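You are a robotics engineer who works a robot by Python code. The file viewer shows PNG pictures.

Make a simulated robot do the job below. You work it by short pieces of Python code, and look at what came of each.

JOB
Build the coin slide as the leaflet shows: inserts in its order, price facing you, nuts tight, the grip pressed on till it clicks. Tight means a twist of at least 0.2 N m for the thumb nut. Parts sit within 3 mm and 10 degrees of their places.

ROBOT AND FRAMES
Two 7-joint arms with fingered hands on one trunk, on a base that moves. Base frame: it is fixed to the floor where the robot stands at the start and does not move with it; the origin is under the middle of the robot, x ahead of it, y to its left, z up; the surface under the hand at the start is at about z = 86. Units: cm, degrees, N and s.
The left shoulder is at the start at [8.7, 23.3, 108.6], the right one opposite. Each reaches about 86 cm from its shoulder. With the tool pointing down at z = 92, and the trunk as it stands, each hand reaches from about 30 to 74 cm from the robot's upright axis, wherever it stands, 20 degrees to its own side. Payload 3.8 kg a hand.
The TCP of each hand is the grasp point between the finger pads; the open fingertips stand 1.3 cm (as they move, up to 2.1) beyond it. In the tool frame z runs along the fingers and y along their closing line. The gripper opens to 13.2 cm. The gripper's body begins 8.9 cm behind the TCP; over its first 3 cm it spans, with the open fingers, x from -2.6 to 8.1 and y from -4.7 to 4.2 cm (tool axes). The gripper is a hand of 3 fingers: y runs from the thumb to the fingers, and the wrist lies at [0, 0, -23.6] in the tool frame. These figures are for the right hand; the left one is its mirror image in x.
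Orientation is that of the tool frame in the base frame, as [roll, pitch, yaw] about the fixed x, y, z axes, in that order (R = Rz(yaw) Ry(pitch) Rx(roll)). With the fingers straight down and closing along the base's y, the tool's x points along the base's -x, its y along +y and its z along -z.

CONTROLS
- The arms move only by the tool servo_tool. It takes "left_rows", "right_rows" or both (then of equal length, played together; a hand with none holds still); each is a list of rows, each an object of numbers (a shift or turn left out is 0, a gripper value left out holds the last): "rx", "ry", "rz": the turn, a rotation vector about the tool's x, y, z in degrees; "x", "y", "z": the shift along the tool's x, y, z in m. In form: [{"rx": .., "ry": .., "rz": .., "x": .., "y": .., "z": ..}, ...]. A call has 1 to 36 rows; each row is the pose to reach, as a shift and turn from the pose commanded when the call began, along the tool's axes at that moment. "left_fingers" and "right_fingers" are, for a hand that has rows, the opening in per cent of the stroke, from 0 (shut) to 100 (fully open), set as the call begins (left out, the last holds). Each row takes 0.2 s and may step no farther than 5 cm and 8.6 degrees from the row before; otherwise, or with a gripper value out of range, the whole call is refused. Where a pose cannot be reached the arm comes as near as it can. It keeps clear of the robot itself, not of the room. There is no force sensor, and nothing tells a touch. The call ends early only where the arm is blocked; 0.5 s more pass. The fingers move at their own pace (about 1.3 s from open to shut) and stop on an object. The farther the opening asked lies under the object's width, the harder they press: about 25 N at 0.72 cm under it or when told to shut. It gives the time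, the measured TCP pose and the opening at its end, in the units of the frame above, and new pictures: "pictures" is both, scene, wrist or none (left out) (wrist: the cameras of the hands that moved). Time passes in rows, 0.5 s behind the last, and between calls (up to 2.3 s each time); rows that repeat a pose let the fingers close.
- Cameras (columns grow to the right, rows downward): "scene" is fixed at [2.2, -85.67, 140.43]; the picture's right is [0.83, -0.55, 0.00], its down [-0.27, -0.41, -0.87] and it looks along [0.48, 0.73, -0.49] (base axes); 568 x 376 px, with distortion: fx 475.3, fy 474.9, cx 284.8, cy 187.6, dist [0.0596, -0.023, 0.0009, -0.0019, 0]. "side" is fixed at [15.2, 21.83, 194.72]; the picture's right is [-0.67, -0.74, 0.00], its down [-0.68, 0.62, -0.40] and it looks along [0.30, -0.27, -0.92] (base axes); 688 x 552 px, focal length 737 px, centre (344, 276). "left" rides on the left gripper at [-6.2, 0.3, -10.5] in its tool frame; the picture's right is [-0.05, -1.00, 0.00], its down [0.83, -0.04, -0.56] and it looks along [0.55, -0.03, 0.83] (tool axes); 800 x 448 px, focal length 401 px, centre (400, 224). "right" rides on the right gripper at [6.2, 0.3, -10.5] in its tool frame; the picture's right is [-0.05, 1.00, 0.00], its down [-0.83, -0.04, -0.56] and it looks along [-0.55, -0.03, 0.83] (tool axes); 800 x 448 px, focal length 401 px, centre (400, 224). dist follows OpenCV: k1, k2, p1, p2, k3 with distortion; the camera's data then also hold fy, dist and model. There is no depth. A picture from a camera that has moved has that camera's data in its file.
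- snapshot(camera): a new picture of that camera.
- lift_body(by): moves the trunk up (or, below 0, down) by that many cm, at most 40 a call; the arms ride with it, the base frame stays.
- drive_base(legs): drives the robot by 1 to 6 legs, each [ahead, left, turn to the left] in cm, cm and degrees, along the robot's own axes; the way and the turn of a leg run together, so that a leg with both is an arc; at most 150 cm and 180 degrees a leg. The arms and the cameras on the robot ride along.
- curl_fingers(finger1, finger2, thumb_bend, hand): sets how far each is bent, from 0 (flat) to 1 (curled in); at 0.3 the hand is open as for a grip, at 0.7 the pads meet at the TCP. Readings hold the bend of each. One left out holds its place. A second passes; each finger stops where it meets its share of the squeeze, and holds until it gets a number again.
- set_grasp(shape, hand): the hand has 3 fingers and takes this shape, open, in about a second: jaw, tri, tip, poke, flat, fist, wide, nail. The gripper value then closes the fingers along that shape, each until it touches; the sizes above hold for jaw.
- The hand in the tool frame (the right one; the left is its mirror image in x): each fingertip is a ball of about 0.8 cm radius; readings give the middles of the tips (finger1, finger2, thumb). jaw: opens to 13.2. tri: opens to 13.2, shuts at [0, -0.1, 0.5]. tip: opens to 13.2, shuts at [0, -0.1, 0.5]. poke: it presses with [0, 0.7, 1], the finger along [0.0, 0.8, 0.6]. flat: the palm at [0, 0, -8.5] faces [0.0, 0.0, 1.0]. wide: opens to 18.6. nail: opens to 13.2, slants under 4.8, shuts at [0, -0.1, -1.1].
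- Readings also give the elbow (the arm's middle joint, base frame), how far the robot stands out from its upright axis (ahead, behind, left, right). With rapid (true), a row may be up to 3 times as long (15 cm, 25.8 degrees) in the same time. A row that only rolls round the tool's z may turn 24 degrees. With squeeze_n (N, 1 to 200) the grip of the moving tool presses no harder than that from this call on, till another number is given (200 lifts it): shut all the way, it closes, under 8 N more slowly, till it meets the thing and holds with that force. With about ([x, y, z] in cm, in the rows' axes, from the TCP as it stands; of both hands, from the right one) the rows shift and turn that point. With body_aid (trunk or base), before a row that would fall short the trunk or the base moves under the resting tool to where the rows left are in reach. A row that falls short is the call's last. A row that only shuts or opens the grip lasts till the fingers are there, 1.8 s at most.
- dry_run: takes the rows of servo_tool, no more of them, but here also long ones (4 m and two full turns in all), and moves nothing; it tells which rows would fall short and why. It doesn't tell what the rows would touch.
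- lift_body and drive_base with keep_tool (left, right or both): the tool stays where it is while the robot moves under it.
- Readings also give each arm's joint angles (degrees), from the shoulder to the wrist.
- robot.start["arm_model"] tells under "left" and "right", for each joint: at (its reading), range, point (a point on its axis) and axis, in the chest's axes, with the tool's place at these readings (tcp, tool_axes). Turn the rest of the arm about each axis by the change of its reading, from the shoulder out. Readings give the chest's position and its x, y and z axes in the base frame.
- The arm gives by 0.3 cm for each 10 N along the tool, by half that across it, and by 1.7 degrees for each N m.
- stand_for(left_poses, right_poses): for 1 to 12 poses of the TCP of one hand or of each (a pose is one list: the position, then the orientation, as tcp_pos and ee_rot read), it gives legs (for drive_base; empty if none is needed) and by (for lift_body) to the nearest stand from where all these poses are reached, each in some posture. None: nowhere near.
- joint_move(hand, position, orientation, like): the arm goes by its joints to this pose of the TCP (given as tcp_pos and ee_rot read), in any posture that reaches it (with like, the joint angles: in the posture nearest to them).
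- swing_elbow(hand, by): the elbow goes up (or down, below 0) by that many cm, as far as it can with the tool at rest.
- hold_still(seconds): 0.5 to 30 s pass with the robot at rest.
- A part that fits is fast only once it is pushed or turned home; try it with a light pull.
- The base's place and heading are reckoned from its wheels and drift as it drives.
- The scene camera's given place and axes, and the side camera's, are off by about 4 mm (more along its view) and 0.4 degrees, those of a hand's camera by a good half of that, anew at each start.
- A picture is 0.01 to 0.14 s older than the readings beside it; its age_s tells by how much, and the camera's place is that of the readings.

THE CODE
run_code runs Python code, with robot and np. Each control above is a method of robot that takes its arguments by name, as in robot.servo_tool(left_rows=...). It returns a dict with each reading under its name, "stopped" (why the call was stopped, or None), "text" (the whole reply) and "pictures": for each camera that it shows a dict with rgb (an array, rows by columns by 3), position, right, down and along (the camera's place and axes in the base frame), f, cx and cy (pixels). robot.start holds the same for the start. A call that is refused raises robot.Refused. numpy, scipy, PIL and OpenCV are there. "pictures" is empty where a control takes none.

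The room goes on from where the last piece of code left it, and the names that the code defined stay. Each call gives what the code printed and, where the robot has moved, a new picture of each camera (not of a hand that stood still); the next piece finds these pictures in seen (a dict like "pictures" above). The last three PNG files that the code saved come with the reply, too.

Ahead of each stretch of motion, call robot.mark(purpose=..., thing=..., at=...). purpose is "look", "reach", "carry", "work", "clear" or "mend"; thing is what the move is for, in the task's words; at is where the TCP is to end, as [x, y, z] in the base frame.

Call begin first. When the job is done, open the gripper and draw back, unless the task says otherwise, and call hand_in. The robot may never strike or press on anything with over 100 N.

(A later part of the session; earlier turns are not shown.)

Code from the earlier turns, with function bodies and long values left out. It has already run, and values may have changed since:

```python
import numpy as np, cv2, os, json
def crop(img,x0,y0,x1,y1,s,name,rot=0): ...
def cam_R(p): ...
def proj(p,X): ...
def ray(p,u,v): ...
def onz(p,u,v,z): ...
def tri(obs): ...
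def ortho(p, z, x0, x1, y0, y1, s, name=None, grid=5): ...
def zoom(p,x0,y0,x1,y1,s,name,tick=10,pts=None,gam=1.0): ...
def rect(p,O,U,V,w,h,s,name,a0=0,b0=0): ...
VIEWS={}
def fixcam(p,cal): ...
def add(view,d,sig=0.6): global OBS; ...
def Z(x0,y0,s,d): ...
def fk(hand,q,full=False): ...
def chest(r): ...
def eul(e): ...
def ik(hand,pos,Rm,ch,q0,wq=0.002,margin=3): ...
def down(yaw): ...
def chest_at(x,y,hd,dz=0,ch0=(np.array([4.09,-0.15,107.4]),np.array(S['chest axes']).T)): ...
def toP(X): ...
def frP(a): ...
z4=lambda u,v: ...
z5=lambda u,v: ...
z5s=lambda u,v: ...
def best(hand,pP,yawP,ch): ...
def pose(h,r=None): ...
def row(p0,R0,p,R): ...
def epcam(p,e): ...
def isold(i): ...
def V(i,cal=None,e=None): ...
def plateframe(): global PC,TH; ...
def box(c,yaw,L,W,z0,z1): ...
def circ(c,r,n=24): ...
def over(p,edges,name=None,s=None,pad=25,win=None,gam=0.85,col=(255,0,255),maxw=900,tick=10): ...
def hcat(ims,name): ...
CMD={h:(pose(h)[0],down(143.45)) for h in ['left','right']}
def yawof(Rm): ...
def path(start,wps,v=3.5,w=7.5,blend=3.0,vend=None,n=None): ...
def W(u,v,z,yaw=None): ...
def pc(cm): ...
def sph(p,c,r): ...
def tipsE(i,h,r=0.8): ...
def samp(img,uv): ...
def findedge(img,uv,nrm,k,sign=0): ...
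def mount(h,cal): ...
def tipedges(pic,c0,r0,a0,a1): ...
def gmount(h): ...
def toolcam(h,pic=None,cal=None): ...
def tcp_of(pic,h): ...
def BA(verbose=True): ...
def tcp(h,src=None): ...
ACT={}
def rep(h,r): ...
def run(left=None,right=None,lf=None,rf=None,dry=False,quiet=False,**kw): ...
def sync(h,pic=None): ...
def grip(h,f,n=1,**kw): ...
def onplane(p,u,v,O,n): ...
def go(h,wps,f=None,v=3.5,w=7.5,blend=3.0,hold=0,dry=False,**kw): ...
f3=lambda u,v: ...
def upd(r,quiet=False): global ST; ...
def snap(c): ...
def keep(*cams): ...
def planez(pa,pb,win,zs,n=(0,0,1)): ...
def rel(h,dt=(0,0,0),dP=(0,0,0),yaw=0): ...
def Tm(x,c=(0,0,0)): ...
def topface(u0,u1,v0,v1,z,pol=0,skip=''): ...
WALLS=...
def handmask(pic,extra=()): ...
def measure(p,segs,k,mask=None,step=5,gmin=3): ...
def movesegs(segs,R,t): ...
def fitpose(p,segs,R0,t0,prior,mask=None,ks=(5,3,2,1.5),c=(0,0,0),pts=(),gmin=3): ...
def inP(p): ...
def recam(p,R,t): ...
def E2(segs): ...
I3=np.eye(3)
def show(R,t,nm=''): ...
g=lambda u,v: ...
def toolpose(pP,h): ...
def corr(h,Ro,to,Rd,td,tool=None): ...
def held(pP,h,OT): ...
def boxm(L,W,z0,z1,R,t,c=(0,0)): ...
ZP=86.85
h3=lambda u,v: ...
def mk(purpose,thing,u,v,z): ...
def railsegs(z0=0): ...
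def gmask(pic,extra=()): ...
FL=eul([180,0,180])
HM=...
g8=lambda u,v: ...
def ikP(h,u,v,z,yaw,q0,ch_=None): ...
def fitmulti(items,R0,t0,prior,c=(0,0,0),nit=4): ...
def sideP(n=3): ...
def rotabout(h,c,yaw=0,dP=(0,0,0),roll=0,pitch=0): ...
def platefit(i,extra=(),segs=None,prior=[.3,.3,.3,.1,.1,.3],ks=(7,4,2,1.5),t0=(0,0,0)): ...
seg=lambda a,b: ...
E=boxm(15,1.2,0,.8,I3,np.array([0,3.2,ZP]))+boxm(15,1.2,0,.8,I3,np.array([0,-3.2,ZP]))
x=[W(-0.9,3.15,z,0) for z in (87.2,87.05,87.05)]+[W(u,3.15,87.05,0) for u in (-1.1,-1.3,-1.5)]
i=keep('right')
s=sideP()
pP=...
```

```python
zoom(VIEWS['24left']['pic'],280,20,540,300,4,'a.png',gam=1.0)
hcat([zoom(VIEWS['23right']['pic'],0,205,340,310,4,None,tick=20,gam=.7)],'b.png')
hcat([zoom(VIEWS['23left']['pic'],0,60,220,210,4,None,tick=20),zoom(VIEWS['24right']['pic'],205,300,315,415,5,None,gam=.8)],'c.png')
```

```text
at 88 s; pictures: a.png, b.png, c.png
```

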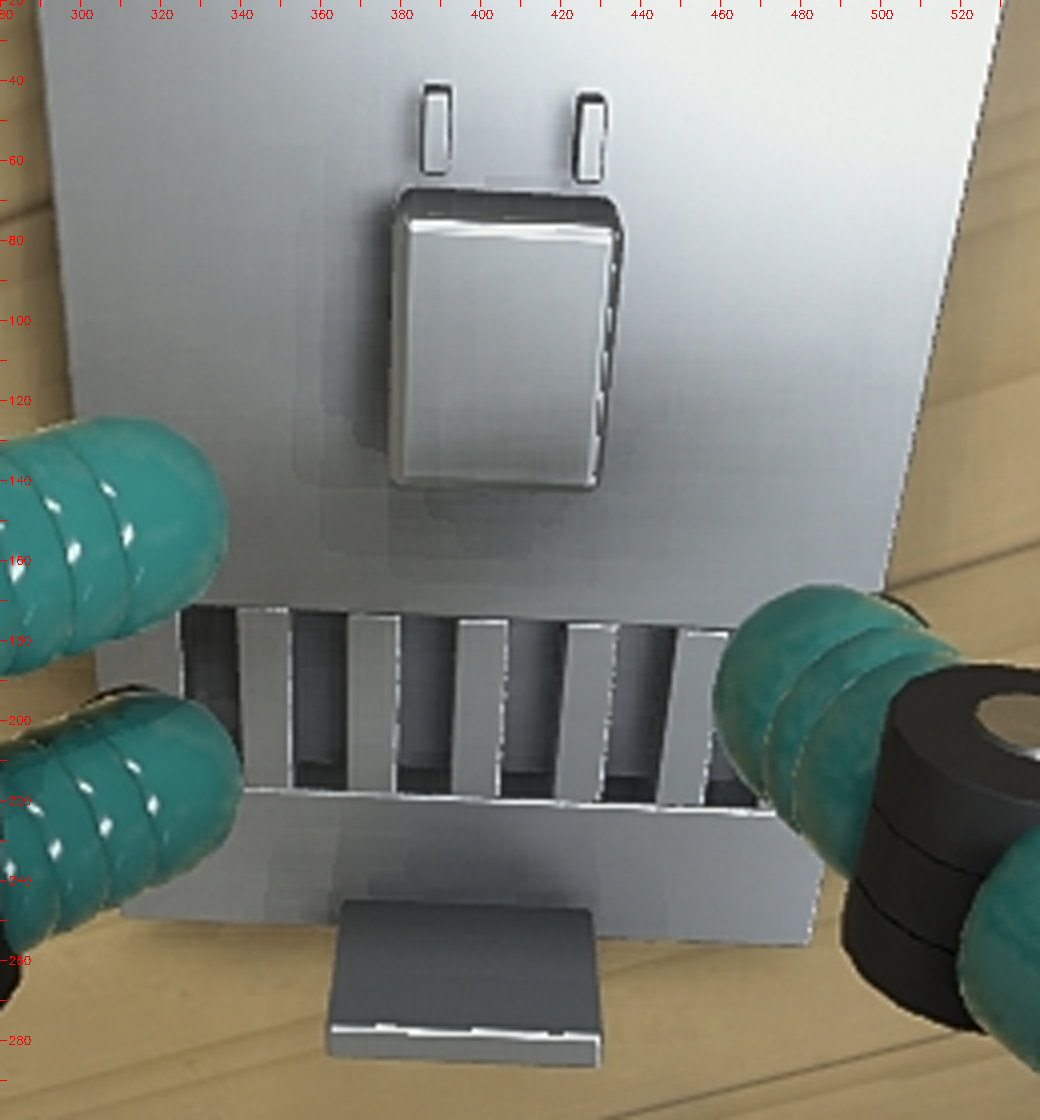

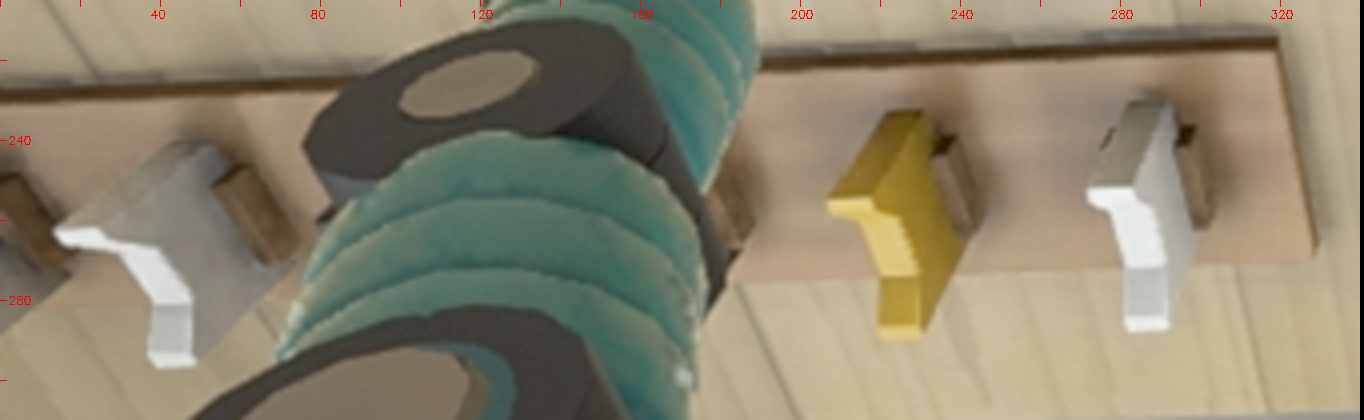

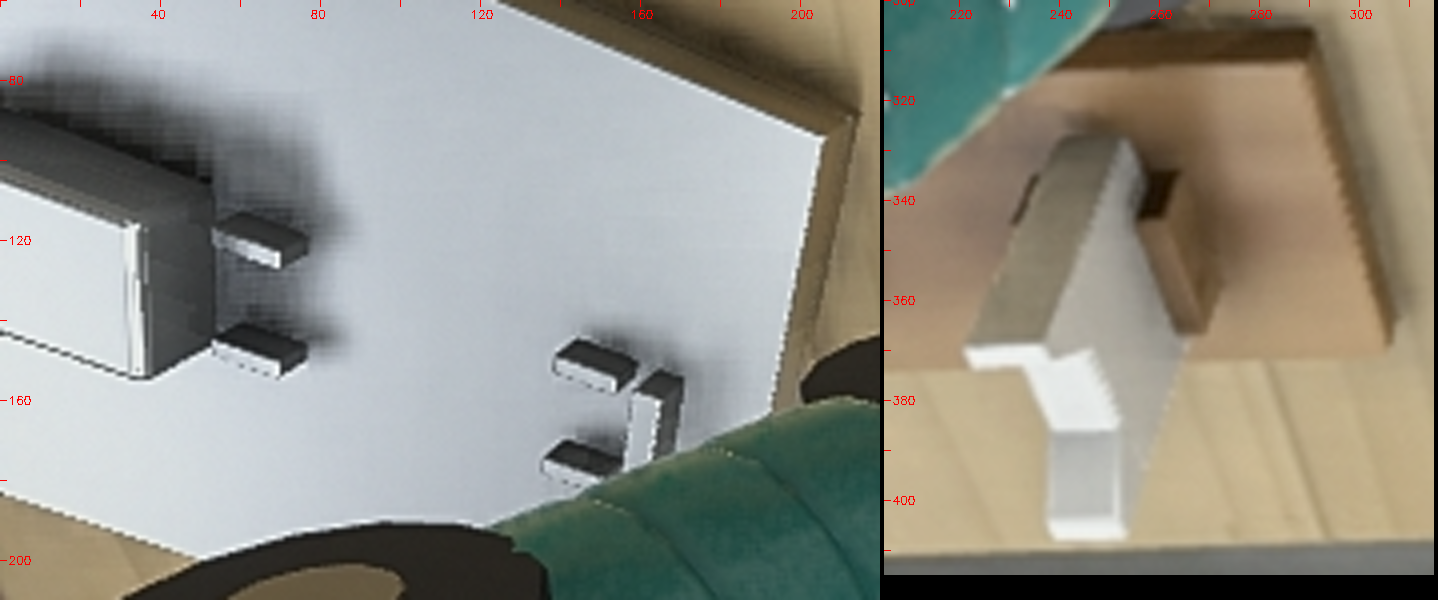

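```python
l=inP(V('24left')); g=lambda u,v:(280+u/4,20+v/4)
zs=87.13
A=onz(l,*g(121,916),zs);B=onz(l,*g(811,944),zs); print('front corners',A,B,np.linalg.norm(A-B))
ey=(A-B)/np.linalg.norm(A-B); ex=np.array([ey[1],-ey[0],0]); syaw=np.degrees(np.arctan2(ex[1],ex[0])); SC0=(A+B)/2+8.5*ex; print(SC0,syaw)
def inS(X): d=X-SC0; return np.array([d@ex,d@ey,d[2]])
for nm,pp in dict(slotrear=[(181,604),(238,605),(291,608),(348,612),(400,616),(457,619),(509,622),(567,624),(618,626),(678,630)],slotfront=[(293,790),(347,792),(398,794),(452,796),(502,798),(555,801),(605,804),(657,806),(706,808)],edges=[(39,0),(70,380),(1008,0),(885,585)],tabbase=[(343,902),(590,910)],knobbase=[(400,188),(618,195)],guides=[(425,84),(452,85),(578,92),(606,93)]).items():
    print(nm,[inS(onz(l,*g(*q),zs))[:2].round(2).tolist() for q in pp])
for z in (88.5,88.6,88.7): print('knobtop',z,[inS(onz(l,*g(*q),z))[:2].round(2).tolist() for q in [(394,218),(621,227),(389,483),(600,490)]])
for z in (89.9,90.0,90.1): print('tabtop',z,[inS(onz(l,*g(*q),z))[:2].round(2).tolist() for q in [(331,1025),(602,1035),(328,1055),(599,1066)]])
for z in (86.4,86.5,86.6): print('slot floor',z,inS(onz(l,*g(420,765),z)))
l2_=inP(V('23left')); g2=lambda u,v:(u/4,60+v/4); print('rear corner',inS(onz(l2_,*g2(822,137),zs)))
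for nm,z,pp in [('base',zs,[(213,185),(247,212),(307,236),(247,324),(307,346),(582,337),(636,360),(661,370),(683,379),(573,438)]),('top',zs+.5,[(214,229),(281,254),(277,268),(214,340),(281,361),(277,377),(556,356),(618,379),(613,392),(633,388),(658,398),(543,458)]),('knobtop',88.6,[(137,221),(146,376)])]:
    print(nm,[inS(onz(l2_,*g2(*q),z))[:2].round(2).tolist() for q in pp])
# inserts
r23=inP(V('23right')); r24=inP(V('24right')); a=lambda u,v:(u/4,205+v/4); b=lambda u,v:(205+(u-884)/5,300+v/5)
for nm,p1,p2 in [('top rear L',(1088,188),(966,345)),('top rear R',(1134,187),(1046,345)),('top front L',(1126,331),(1051,540)),('top front R',(1169,330),(1127,539)),('notch front L',(1124,266),(1048,431)),('notch front R',(1166,265),(1119,430)),('rear bottom L',(1129,103),(1062,137)),('rear bottom R',(1168,101),(1126,138))]:
    print(nm,*tri([(r23,*a(*p1)),(r24,*b(*p2))]))
```

```text
front corners [ 6.67 28.35 87.13] [-2.55 32.07 87.13] 9.945330662957463
[-1.12 22.32 87.13] -111.95314385796225
slotrear [[-3.51, 3.85], [-3.49, 3.13], [-3.5, 2.46], [-3.52, 1.74], [-3.54, 1.08], [-3.55, 0.36], [-3.56, -0.31], [-3.55, -1.04], [-3.55, -1.7], [-3.56, -2.46]]
slotfront [[-6.23, 2.48], [-6.23, 1.74], [-6.22, 1.05], [-6.22, 0.32], [-6.22, -0.37], [-6.23, -1.09], [-6.24, -1.78], [-6.24, -2.49], [-6.24, -3.16]]
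edges [[3.28, 4.93], [-0.69, 4.98], [3.77, -5.01], [-2.81, -4.98]]
tabbase [[-8.09, 1.8], [-8.05, -1.73]]
knobbase [[1.62, 1.19], [1.67, -1.2]]
guides [[2.68, 0.94], [2.69, 0.66], [2.68, -0.67], [2.69, -0.97]]
knobtop 88.5 [[1.62, 1.19], [1.65, -1.13], [-1.22, 1.19], [-1.19, -1.17]]
knobtop 88.6 [[1.65, 1.18], [1.67, -1.12], [-1.19, 1.18], [-1.15, -1.16]]
knobtop 88.7 [[1.67, 1.18], [1.7, -1.12], [-1.15, 1.18], [-1.11, -1.15]]
tabtop 89.9 [[-7.99, 1.74], [-7.98, -1.72], [-8.5, 1.78], [-8.51, -1.73]]
tabtop 90.0 [[-7.9, 1.73], [-7.89, -1.71], [-8.41, 1.77], [-8.42, -1.72]]
tabtop 90.1 [[-7.81, 1.72], [-7.8, -1.7], [-8.32, 1.76], [-8.33, -1.71]]
slot floor 86.4 [-6.2   0.78 -0.73]
slot floor 86.5 [-6.13  0.78 -0.63]
slot floor 86.6 [-6.07  0.77 -0.53]
rear corner [8.36 4.93 0.  ]
base [[1.59, 1.14], [1.97, 0.94], [2.66, 0.92], [1.97, -0.7], [2.68, -0.71], [5.96, 0.95], [6.64, 0.91], [6.96, 0.9], [7.24, 0.89], [5.99, -0.65]]
top [[1.92, 0.86], [2.67, 0.86], [2.62, 0.64], [1.9, -0.75], [2.68, -0.71], [2.63, -0.97], [5.9, 0.86], [6.66, 0.86], [6.62, 0.64], [6.85, 0.81], [7.16, 0.8], [5.88, -0.76]]
knobtop [[1.74, 1.25], [1.77, -0.89]]
top rear L [ -8.95 -36.55  88.58] [array([-0.1, -0. ]), array([0.1, 0. ])]
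top rear R [ -8.94 -37.2   88.61] [array([-0.1, -0. ]), array([0.1, 0. ])]
top front L [-11.59 -36.49  88.6 ] [array([-0.2, -0.1]), array([0.3, 0.1])]
top front R [-11.61 -37.13  88.6 ] [array([-0., -0.]), array([0., 0.])]
notch front L [-10.76 -36.52  88.11] [array([-0.1, -0. ]), array([0.2, 0. ])]
notch front R [-10.77 -37.15  88.12] [array([-0.1, -0. ]), array([0.2, 0. ])]
rear bottom L [ -9.09 -36.52  86.34] [array([-0.1, -0.1]), array([0.2, 0.1])]
rear bottom R [ -9.   -37.16  86.46] [array([-0.2, -0.1]), array([0.2, 0.1])]
at 88 s; pictures: none, as the robot has not moved
```

```python
mk('reach','slide',-1.21,22.09,88.5)
xr=path(CMD['right'],[W(-1.3,3.1,96),W(-9,-28,96),W(-10.27,-33.25,92.5,0)],3.5,blend=4)
off=toP(ACT['left'][0])-toP(CMD['left'][0])
xl=path(CMD['left'],[W(*(np.array([-1.21,22.09,91])-off),68.2),W(*(np.array([-1.21,22.09,88.5])-off))],n=len(xr))
r=run(left=xl,right=xr,rf=pc(1.6)); i=keep('left','right')
s=sideP(); hcat([over(s,E,win=[254,280,324,322],s=9),over(s,E,win=[294,365,360,400],s=9)],'a.png')
```

```text
left t=91.2 P=[-1.21 21.92 88.58] yawP=67.94 act-cmd(P)=[ 0.11 -0.02  0.1 ] rot=[-0.23 -0.11  0.26] gap=3.79 q=[67.7, 80.1, -50.3, 142.1, -94.3, 89.1, -106.2] tips=[[-1.24, 2.6, 0.54], [1.16, 2.63, 0.49], [-0.07, -2.82, 0.4]] chz=114.14
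right t=91.2 P=[-10.31 -33.16  92.44] yawP=359.89 act-cmd(P)=[-0.04  0.09 -0.06] rot=[ 0.28 -0.2   0.11] gap=1.47 q=[84.9, 92.8, -66.9, 122.0, -83.0, 81.6, -58.3] tips=[[1.13, 1.63, -1.07], [-1.13, 1.57, -1.14], [0.0, -1.72, -1.22]] chz=114.14
kept ['39left', '39right']
at 91 s; pictures: scene, right, left, side, a.png
```

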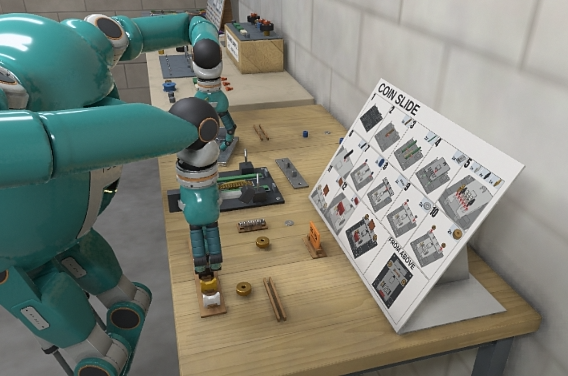

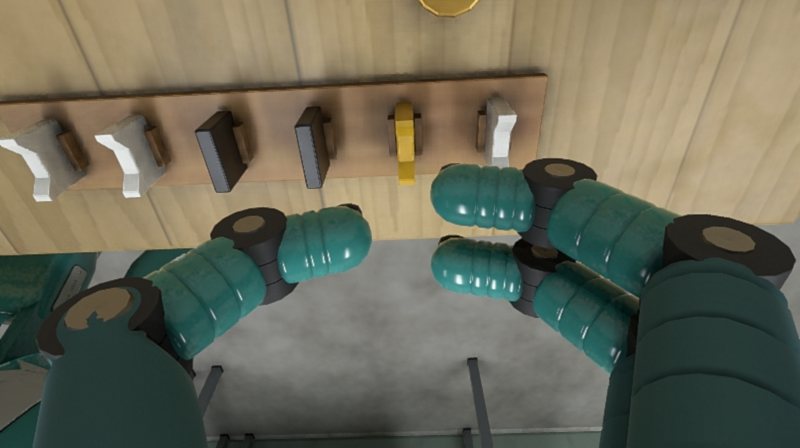

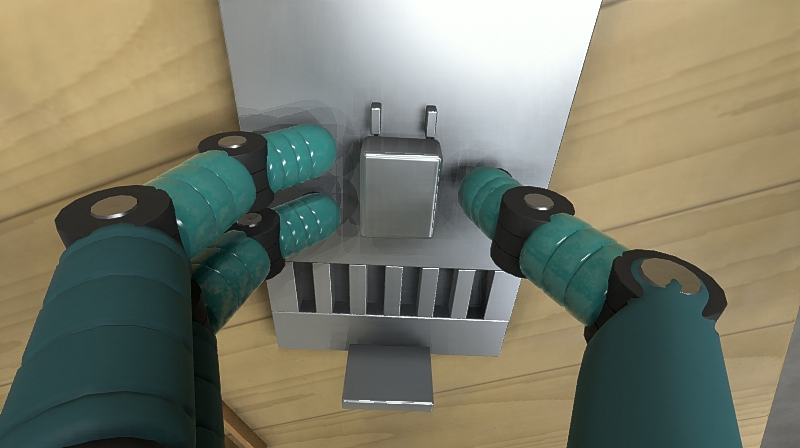

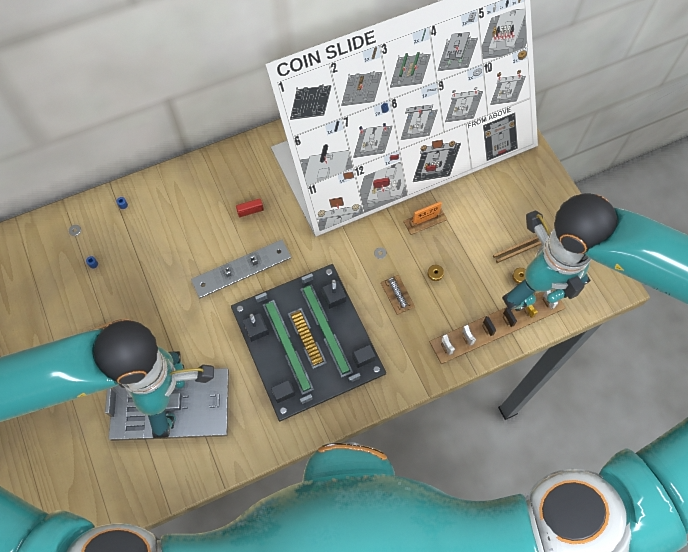

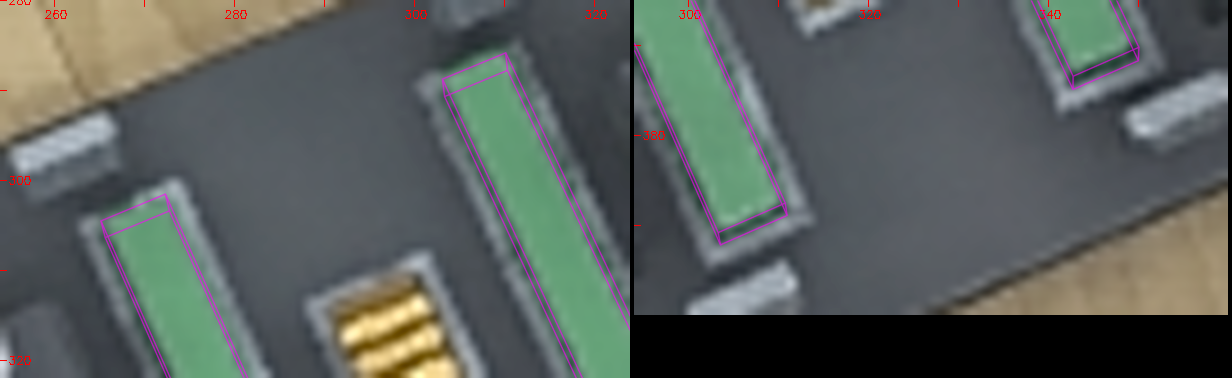

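```python
q0=platefit('0left',ks=(2,1.5)); q1=platefit('1left',ks=(2,1.5))
a=lambda u,v:(180+u/3,v/3); b=lambda u,v:(160+u/3.5,60+v/3.5)
for nm,p1,p2 in [('RR blk top rear outer',(1079,440),(985,354)),('RR blk top rear inner',(945,386),(824,394)),('RR blk top front inner',(872,526),(866,542)),('RR cham rear',(925,375),(809,388)),('RL blk top rear inner',(350,153),(219,541)),('RL blk top front inner',(306,324),(299,669)),('FR blk top rear outer',(805,882),(1104,866)),('FR blk top rear inner',(694,845),(972,886)),('FL blk top rear outer',(88,674),(375,1000)),('FL top rear inner',(221,711),(493,979)),('FL top front inner',(203,779),(525,1035)),('rear stop R top front outer',(990,220),(743,229)),('rear stop R top front inner',(895,182),(640,257)),('rear stop R top rear outer',(1001,193),(738,204)),('front stop R top front outer',(623,925),(978,979)),('front stop R top rear outer',(627,912),(978,968)),('front stop R top rear inner',(556,898),(899,980)),('front stop L top rear inner',(307,824),(645,1027)),('plate RR corner',(1196,210),(972,48)),('studR base',(975,484),(924,451)),('studR',(1029,599),(936,596)),('studL',(156,285),(89,781))]:
    X,e=tri([(q0,*a(*p1)),(q1,*b(*p2))]); print(nm,X,np.abs(e).max())
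SLIDE=topface(-8.5,8.5,-5,5,0)+[s for vc in (-3.5,-2.1,-.7,.7,2.1,3.5) for s in topface(-6.24,-3.53,vc-.36,vc+.36,0,-1)]+topface(-8.48,-8.0,-1.76,1.76,2.78,0,'1')
p=inP(V('39left')); R,t,e=fitpose(p,SLIDE,eul([0,0,syaw]),SC0,[.3,.3,.2,.1,.1,.5],handmask(p),ks=(6,3,2,1.5)); show(R,t,'slide'); Rt,tt=toolpose(p,'left'); show(Rt.T@R,Rt.T@(t-tt),'in tool')
over(p,E2(movesegs(SLIDE,R,t))+boxm(2.95,2.4,0,1.45,R,t,(0.25,0)),'a.png',win=[250,90,560,420],s=2.5);
```

```text
fit [-0.01 -0.01 -0.03 -0.01 -0.02 -0.03] sd [0.01 0.   0.01 0.09 0.08 0.03] n 447 med 0.24 
fit [-0.04  0.04 -0.03 -0.02  0.    0.04] sd [0.01 0.01 0.02 0.09 0.08 0.05] n 370 med 0.24 
RR blk top rear outer [ 5.96 -7.93 89.07] 0.2
RR blk top rear inner [ 5.91 -5.3  88.92] 0.9
RR blk top front inner [ 3.1  -5.27 89.07] 0.3
RR cham rear [ 5.86 -5.03 88.47] 0.7
RL blk top rear inner [ 6.    5.23 89.16] 0.0
RL blk top front inner [ 3.02  5.35 88.92] 0.2
FR blk top rear outer [-5.55 -7.94 89.04] 0.5
FR blk top rear inner [-5.61 -5.24 88.84] 0.7
FL blk top rear outer [-5.61  7.96 88.94] 0.2
FL top rear inner [-5.72  5.31 88.81] 0.5
FL top front inner [-7.69  5.37 88.78] 0.3
rear stop R top front outer [ 8.62 -4.78 88.38] 0.1
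rear stop R top front inner [ 8.56 -3.08 88.23] 0.0
rear stop R top rear outer [ 9.01 -4.8  88.26] 0.7
front stop R top front outer [-8.84 -4.72 88.49] 0.3
front stop R top rear outer [-8.66 -4.75 88.28] 1.0
front stop R top rear inner [-8.77 -2.98 88.23] 0.2
front stop L top rear inner [-8.78  3.02 88.16] 0.9
plate RR corner [ 9.88 -8.77 86.56] 0.2
studR base [ 4.55 -6.62 89.09] 0.2
studR [ 4.5  -6.58 93.16] 0.0
studL [ 4.5   6.62 93.14] 0.1
fit [ 0.07  0.05 -0.01 -0.17  0.56 -0.04] sd [0.01 0.01 0.01 0.16 0.09 0.05] n 247 med 0.27 
slide t [-1.1  22.24 87.12] rpy [  -0.17    0.56 -112.  ]
in tool t [ 0.34 -0.02  1.46] rpy [179.6   -0.68 179.94]
a.png win [250, 90, 560, 420] s 2.5
at 91 s; pictures: a.png
```

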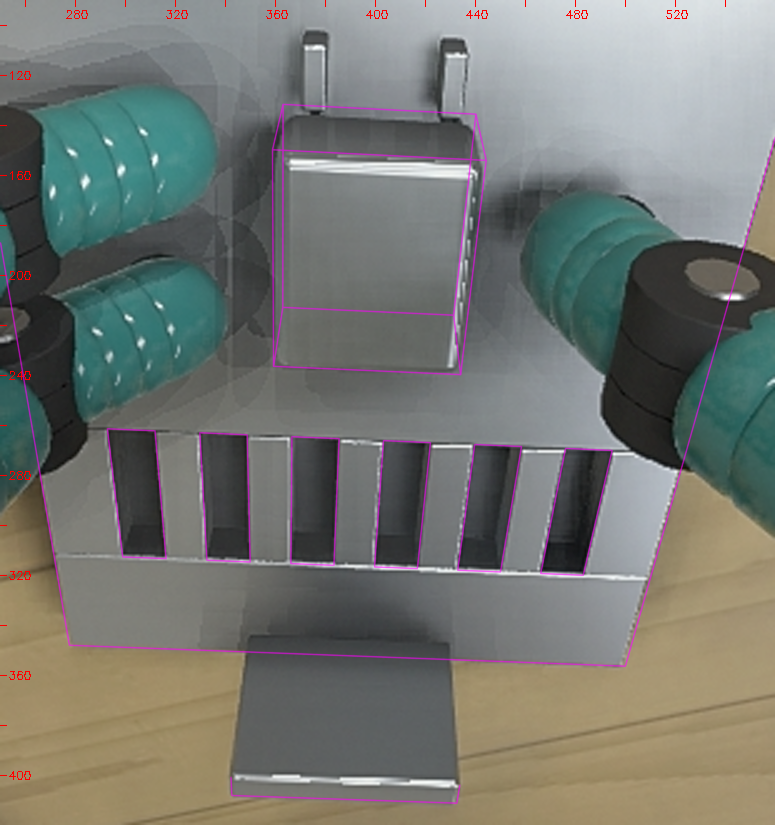

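```python
r=go('left',[rel('left',dt=(0.18,0,0.03))],v=1)
r=grip('left',0,squeeze_n=28,n=2); ia=keep('left')
mk('carry','slide',0.2,0,90.3)
r=go('left',[rel('left',dP=(0,0,3))],v=0.9); i=keep('left')
tc=toolcam('left',VIEWS[ia]['pic']); R,t,e=fitpose(tc,SLIDE,FL,np.array([0.2,0,1.45]),[.3,.3,.2,.5,.5,1],handmask(tc),ks=(7,4,2,1.5)); show(R,t,'closed')
tc=toolcam('left',VIEWS[i]['pic']); R,t,e=fitpose(tc,SLIDE,R,t,[.3,.3,.3,3,3,1],handmask(tc),ks=(8,4,2,1.5)); show(R,t,'lifted'); SLT=(R,t)
```

```text
left t=91.7 P=[-1.12 22.12 88.6 ] yawP=67.91 act-cmd(P)=[0.14 0.02 0.16] rot=[-0.29 -0.19  0.29] gap=3.7 q=[67.5, 80.6, -50.1, 142.2, -94.2, 88.9, -106.5] tips=[[-1.24, 2.6, 0.54], [1.16, 2.63, 0.49], [-0.02, -2.61, 0.4]] chz=114.14
left t=92.6 P=[-1.12 22.11 88.64] yawP=67.91 act-cmd(P)=[0.13 0.01 0.2 ] rot=[-0.29 -0.19  0.29] gap=2.16 q=[67.6, 80.6, -50.1, 142.2, -94.1, 88.9, -106.5] tips=[[-1.26, 1.96, 0.56], [1.19, 1.95, 0.45], [-0.01, -1.95, 0.42]] chz=114.14
kept ['40left']
left t=94.1 P=[-1.09 22.32 91.59] yawP=67.91 act-cmd(P)=[0.17 0.22 0.14] rot=[-0.35 -0.2   0.29] gap=2.1 q=[70.8, 82.3, -46.9, 142.6, -88.0, 90.9, -106.4] tips=[[-1.19, 1.81, 0.6], [1.28, 1.8, 0.5], [0.0, -1.67, 0.21]] chz=114.14
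kept ['41left']
fit [ 0.07  0.01 -0.05 -0.55  0.77  0.12] sd [0.01 0.01 0.01 0.14 0.09 0.05] n 233 med 0.26 
closed t [0.13 0.01 1.5 ] rpy [179.45  -0.77 179.89]
fit [ 0.    0.04 -0.01 -1.33 -0.17  0.06] sd [0.02 0.01 0.01 0.14 0.09 0.06] n 232 med 0.26 
lifted t [0.13 0.05 1.5 ] rpy [178.13  -0.6  179.82]
at 94 s; pictures: scene, left, side
```

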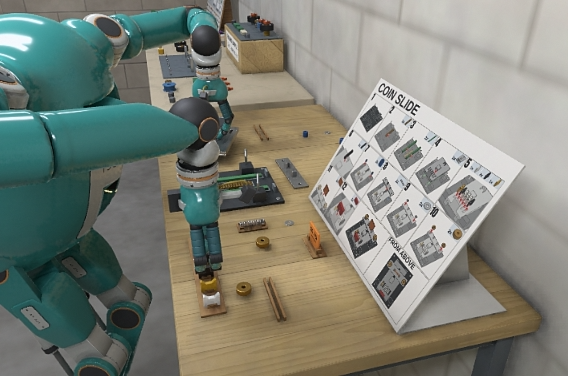

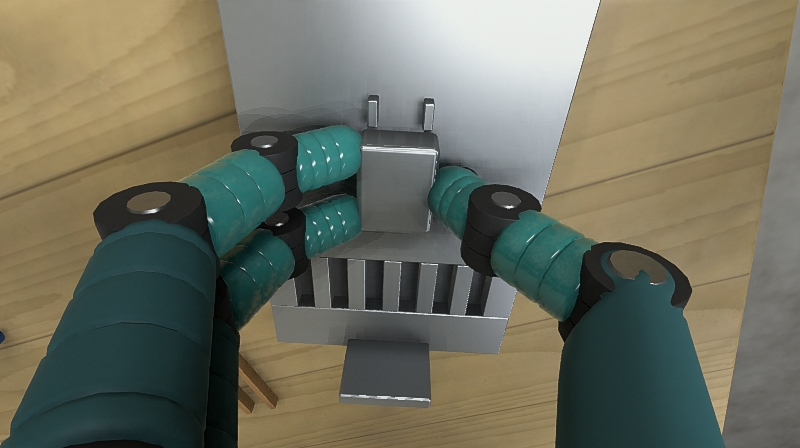

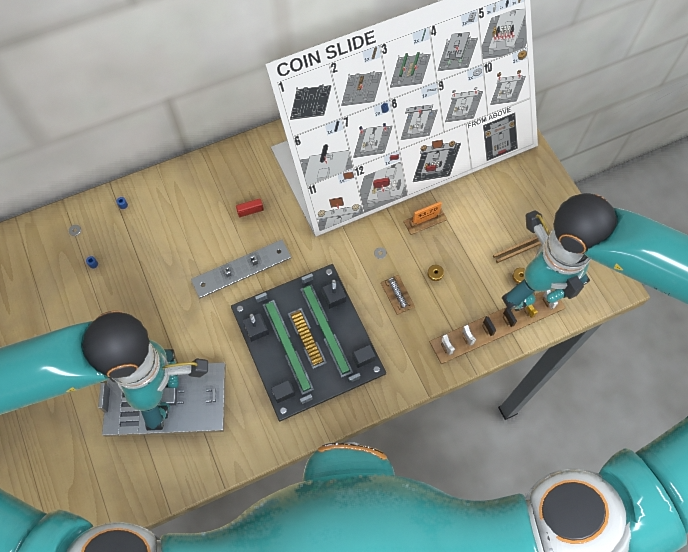

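```python
wp=[W(0,21,97.3,80),W(0.3,2,97.5,175),W(0.13,0,96,180),W(0.13,0,92.3)]
go('left',wp,dry=True)
r=go('left',wp,v=2.5,w=6.5,blend=2.5); i=keep('left')
```

```text
every row is in reach
left t=98.9 P=[ 0.18  0.21 92.27] yawP=179.73 act-cmd(P)=[ 0.05  0.21 -0.03] rot=[-0.08 -0.06  0.27] gap=2.11 q=[97.4, 41.7, -65.4, 112.9, -91.3, 96.0, 19.3] tips=[[-1.2, 1.65, 0.46], [1.28, 1.8, 0.5], [0.0, -1.67, 0.21]] chz=113.87
kept ['42left']
at 99 s; pictures: scene, left, side
```

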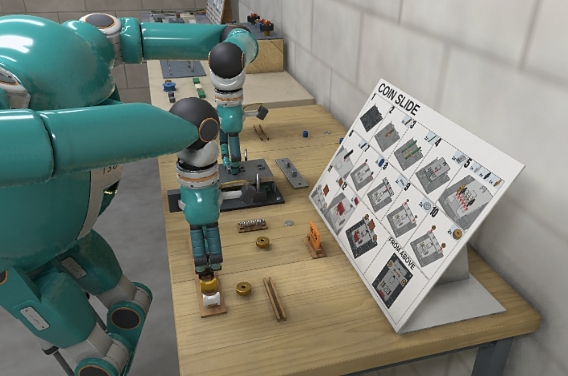

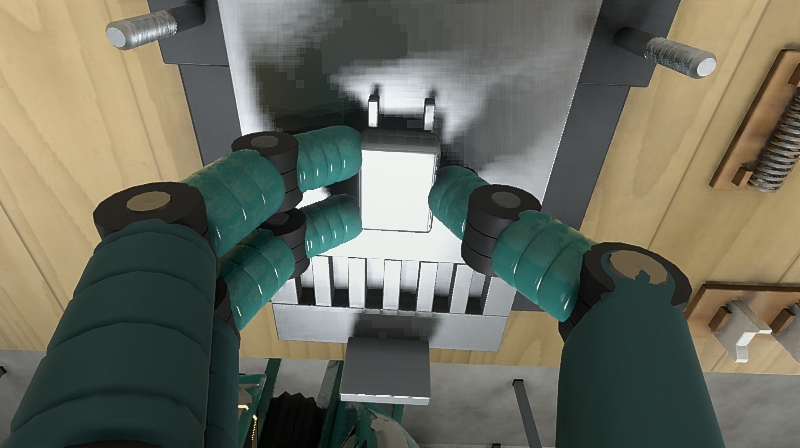

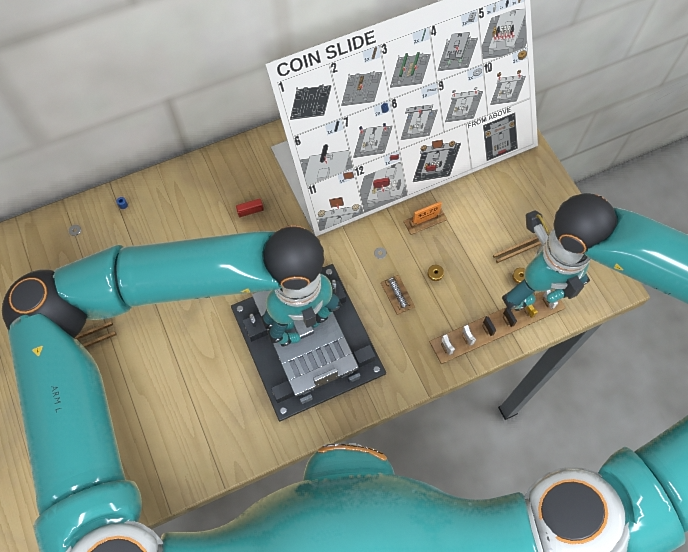

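```python
ZB=89.05; ZS=93.15
BLK=[s for sv in (1,-1) for s in topface(3,6,sv*5.3,sv*7.97,ZB,0,'0')]+topface(-10,10,-8.8,8.8,ZP-.03,0,'13')
def ring(c,r,n=12,pol=0,z=None):
    P=[np.array(c,float)+[r*np.cos(t),r*np.sin(t),0] for t in np.linspace(0,2*np.pi,n+1)]; return [(a,b,np.array(c,float),pol) for a,b in zip(P[:-1],P[1:])]
STUD=ring([4.5,6.6,ZS],.22,8)+ring([4.5,-6.6,ZS],.22,8)
p=inP(V(i))
hcat([over(p,E2(BLK+STUD),win=[90,0,250,110],s=4,gam=.6),over(p,E2(BLK+STUD),win=[570,0,730,110],s=4,gam=.6)],'a.png')
```

```text
at 99 s; pictures: a.png
```

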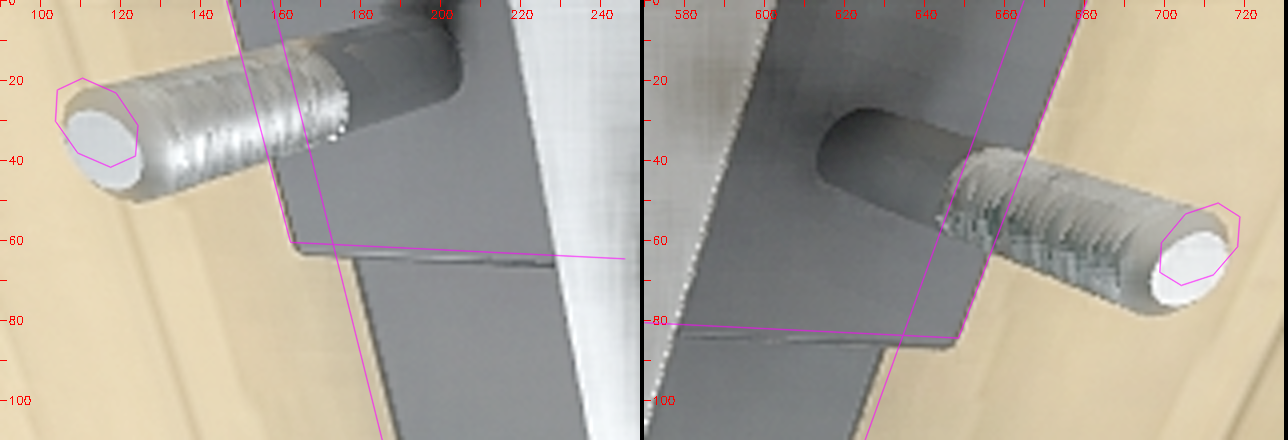

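```python
BLK=[s for sv in (1,-1) for s in topface(3,6,sv*5.3,sv*7.97,ZB,0,'0')]+topface(-10,10,-8.6,8.6,ZP-.03,0,'13')
R,t,e=fitpose(p,BLK,I3,np.zeros(3),[.3,.3,.3,.1,.1,.3],handmask(p,HM+[[(215,0),(605,0),(500,360),(270,360)]]),ks=(4,2,1.5),c=(0,0,88),pts=[((4.5,6.6,ZS),115.5,37.3),((4.5,-6.6,ZS),706,67)]); pP=recam(p,R,t)
tc=toolcam('left',VIEWS[i]['pic']); SL2=topface(-8.5,8.5,-5,5,0)+topface(-8.48,-8.0,-1.76,1.76,2.78,0,'1')+[s[:3]+(0,) for s in SLIDE[4:28]]
R,t,e=fitpose(tc,SL2,*SLT,[.1,.1,.1,1,1,1],handmask(tc),ks=(4,2,1.5)); SLT=(R,t); Ro,to,tt=held(pP,'left',SLT)
s=sideP(); over(s,boxm(17,10,-1.15,0,Ro,to)+E2(movesegs(SLIDE[4:],Ro,to)),'a.png',win=[265,325,385,410],s=8);
```

```text
fit [-0.09  0.02  0.03 -0.75  0.47  0.14] sd [0.01 0.01 0.01 0.1  0.22 0.06] n 69 med 0.35 ptres [-2.29 -3.82 -0.03 -3.56]
fit [ 0.01 -0.03 -0.01  0.39 -0.9  -0.32] sd [0.02 0.01 0.01 0.14 0.1  0.06] n 204 med 0.33 
tool t [ 0.24  0.14 92.25] rpy [179.17   0.52 179.58]
part t [ 0.14  0.19 90.73] rpy [-0.65 -0.83 -0.54]
a.png win [265, 325, 385, 410] s 8
at 99 s; pictures: a.png
```

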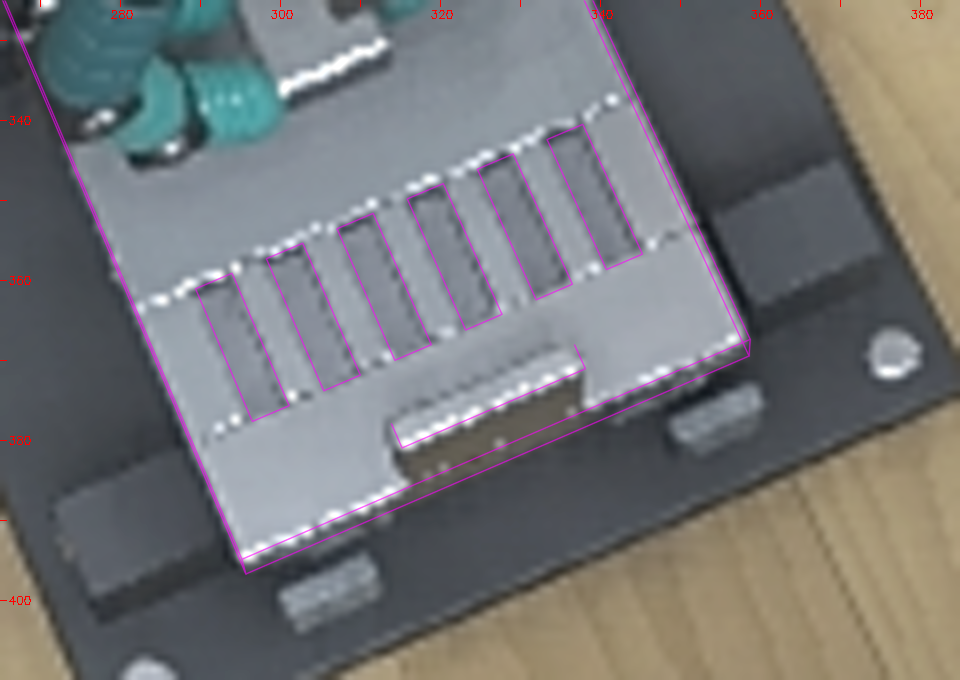

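```python
Ro=eul([-0.2,-1.2,-0.5]); to=np.array([0.2,0.19,90.75])
tg=corr('left',Ro,to,I3,[0,0,89.7],tt)
r=go('left',[(tg[0]+[0,0,.5],tg[1]),tg],v=0.5); i=keep('left')
def sidefit(segs,R0,t0,mask=None,prior=[.3,.3,.02,.05,.05,.5]):
    s=sideP(); R,t,e=fitpose(s,segs,R0,t0,prior,mask,ks=(1.5,1.25,1.25)); show(R,t,'side'); return s,R,t
p=inP(V(i))
hcat([over(p,E2(STUD),win=[40,0,200,100],s=4,gam=.7),over(p,E2(STUD),win=[620,0,780,110],s=4,gam=.7)],'a.png')
s=sideP(); over(s,boxm(17,10,-1.15,0,I3,np.array([0,0,89.7]))+E2(movesegs(SLIDE[4:],I3,np.array([0,0,89.7]))),'b.png',win=[265,325,385,410],s=8);
```

```text
left t=100.1 P=[-0.1  -0.05 91.35] yawP=180.41 act-cmd(P)=[-0.06  0.15  0.1 ] rot=[-0.16 -0.04  0.09] gap=2.11 q=[96.5, 40.9, -65.9, 111.7, -91.4, 95.4, 19.4] tips=[[-1.2, 1.65, 0.46], [1.28, 1.8, 0.5], [0.0, -1.67, 0.21]] chz=113.87
kept ['43left']
b.png win [265, 325, 385, 410] s 8
at 100 s; pictures: scene, left, side, a.png, b.png
```

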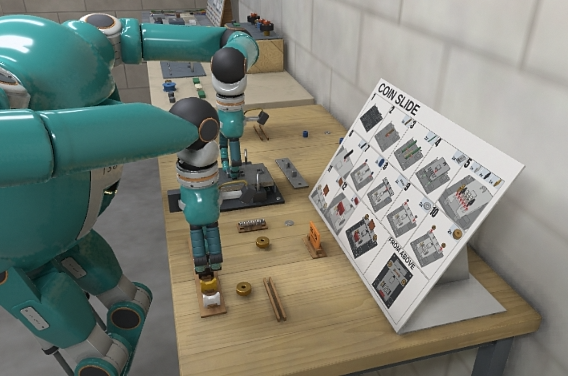

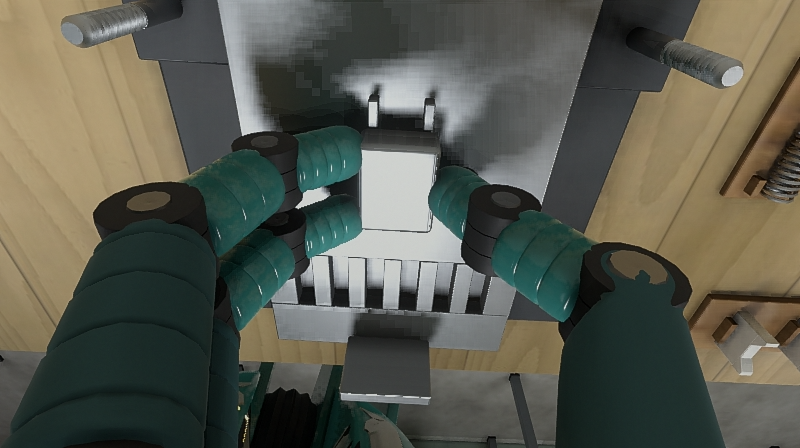

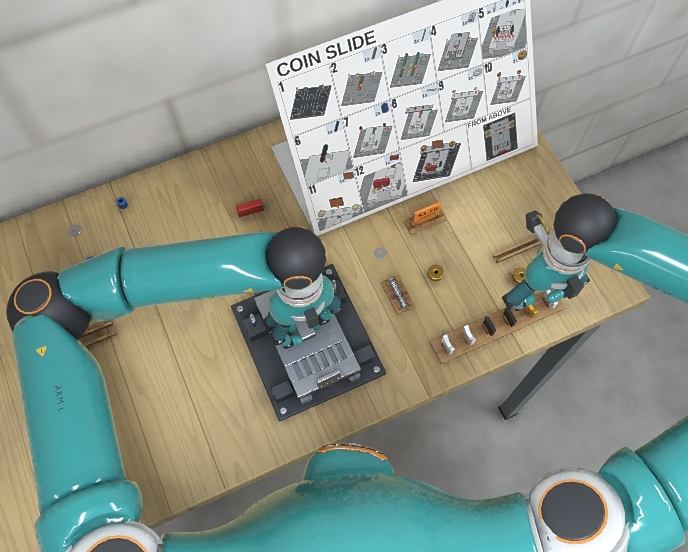

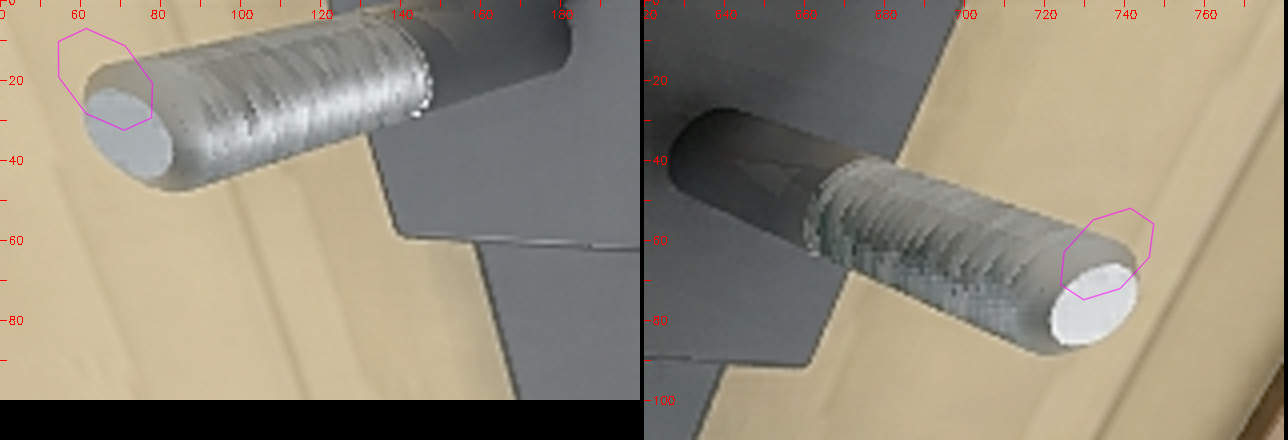

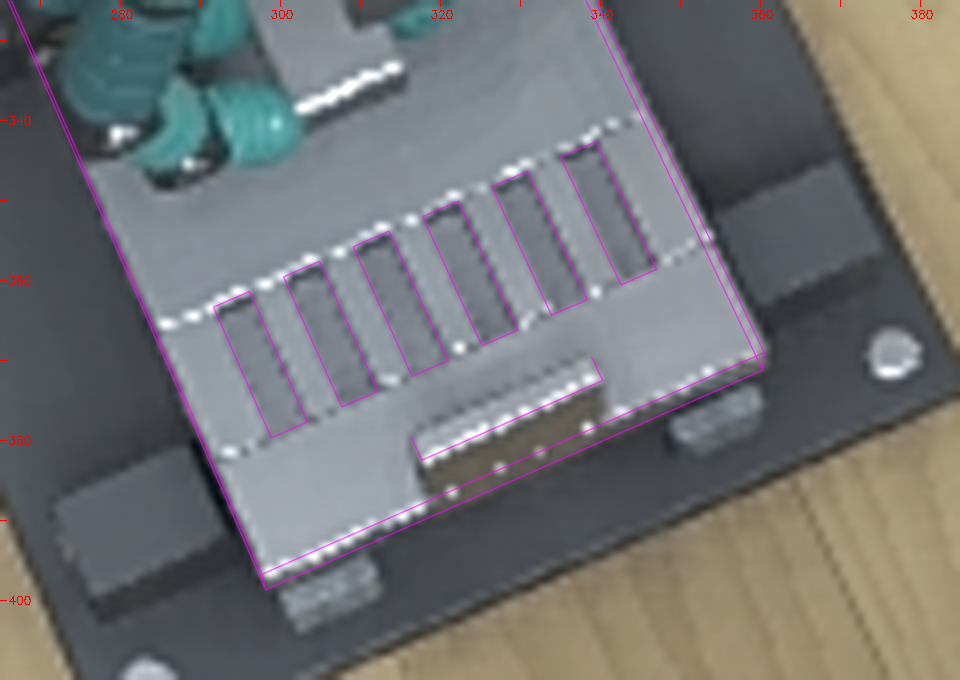

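```python
r=go('left',[rel('left',dP=(-0.04,0,-1.1))],v=0.35); i=keep('left')
ZSL=88.8
p=inP(V(i)); tc=toolcam('left',VIEWS[i]['pic']); R,t,e=fitpose(tc,SL2,*SLT,[.1,.1,.2,2,2,1],handmask(tc),ks=(5,3,1.5)); Ro,to,tt=held(p,'left',(R,t))
hcat([over(p,E2(STUD),win=[0,0,160,100],s=4,gam=.7),over(p,E2(STUD),win=[640,0,800,110],s=4,gam=.7)],'a.png')
s=sideP(); over(s,boxm(17,10,-1.15,0,I3,np.array([0,0,ZSL]))+E2(movesegs(SLIDE[4:],I3,np.array([0,0,ZSL]))),'b.png',win=[265,325,385,410],s=8);
```

```text
left t=101.6 P=[ 0.01 -0.12 90.61] yawP=180.43 act-cmd(P)=[0.09 0.08 0.46] rot=[-0.28 -0.    0.07] gap=2.12 q=[95.9, 40.7, -66.4, 111.6, -92.3, 95.0, 19.2] tips=[[-1.22, 1.71, 0.41], [1.19, 1.73, 0.49], [-0.02, -1.83, 0.3]] chz=113.88
kept ['44left']
fit [0.29 0.01 0.04 0.76 1.18 0.07] sd [0.03 0.01 0.01 0.23 0.13 0.06] n 175 med 0.33 
tool t [ 0.01 -0.12 90.61] rpy [ 179.51   -1.2  -179.57]
part t [ 0.16 -0.07 89.13] rpy [-0.23  2.07  0.36]
b.png win [265, 325, 385, 410] s 8
at 102 s; pictures: scene, left, side, a.png, b.png
```

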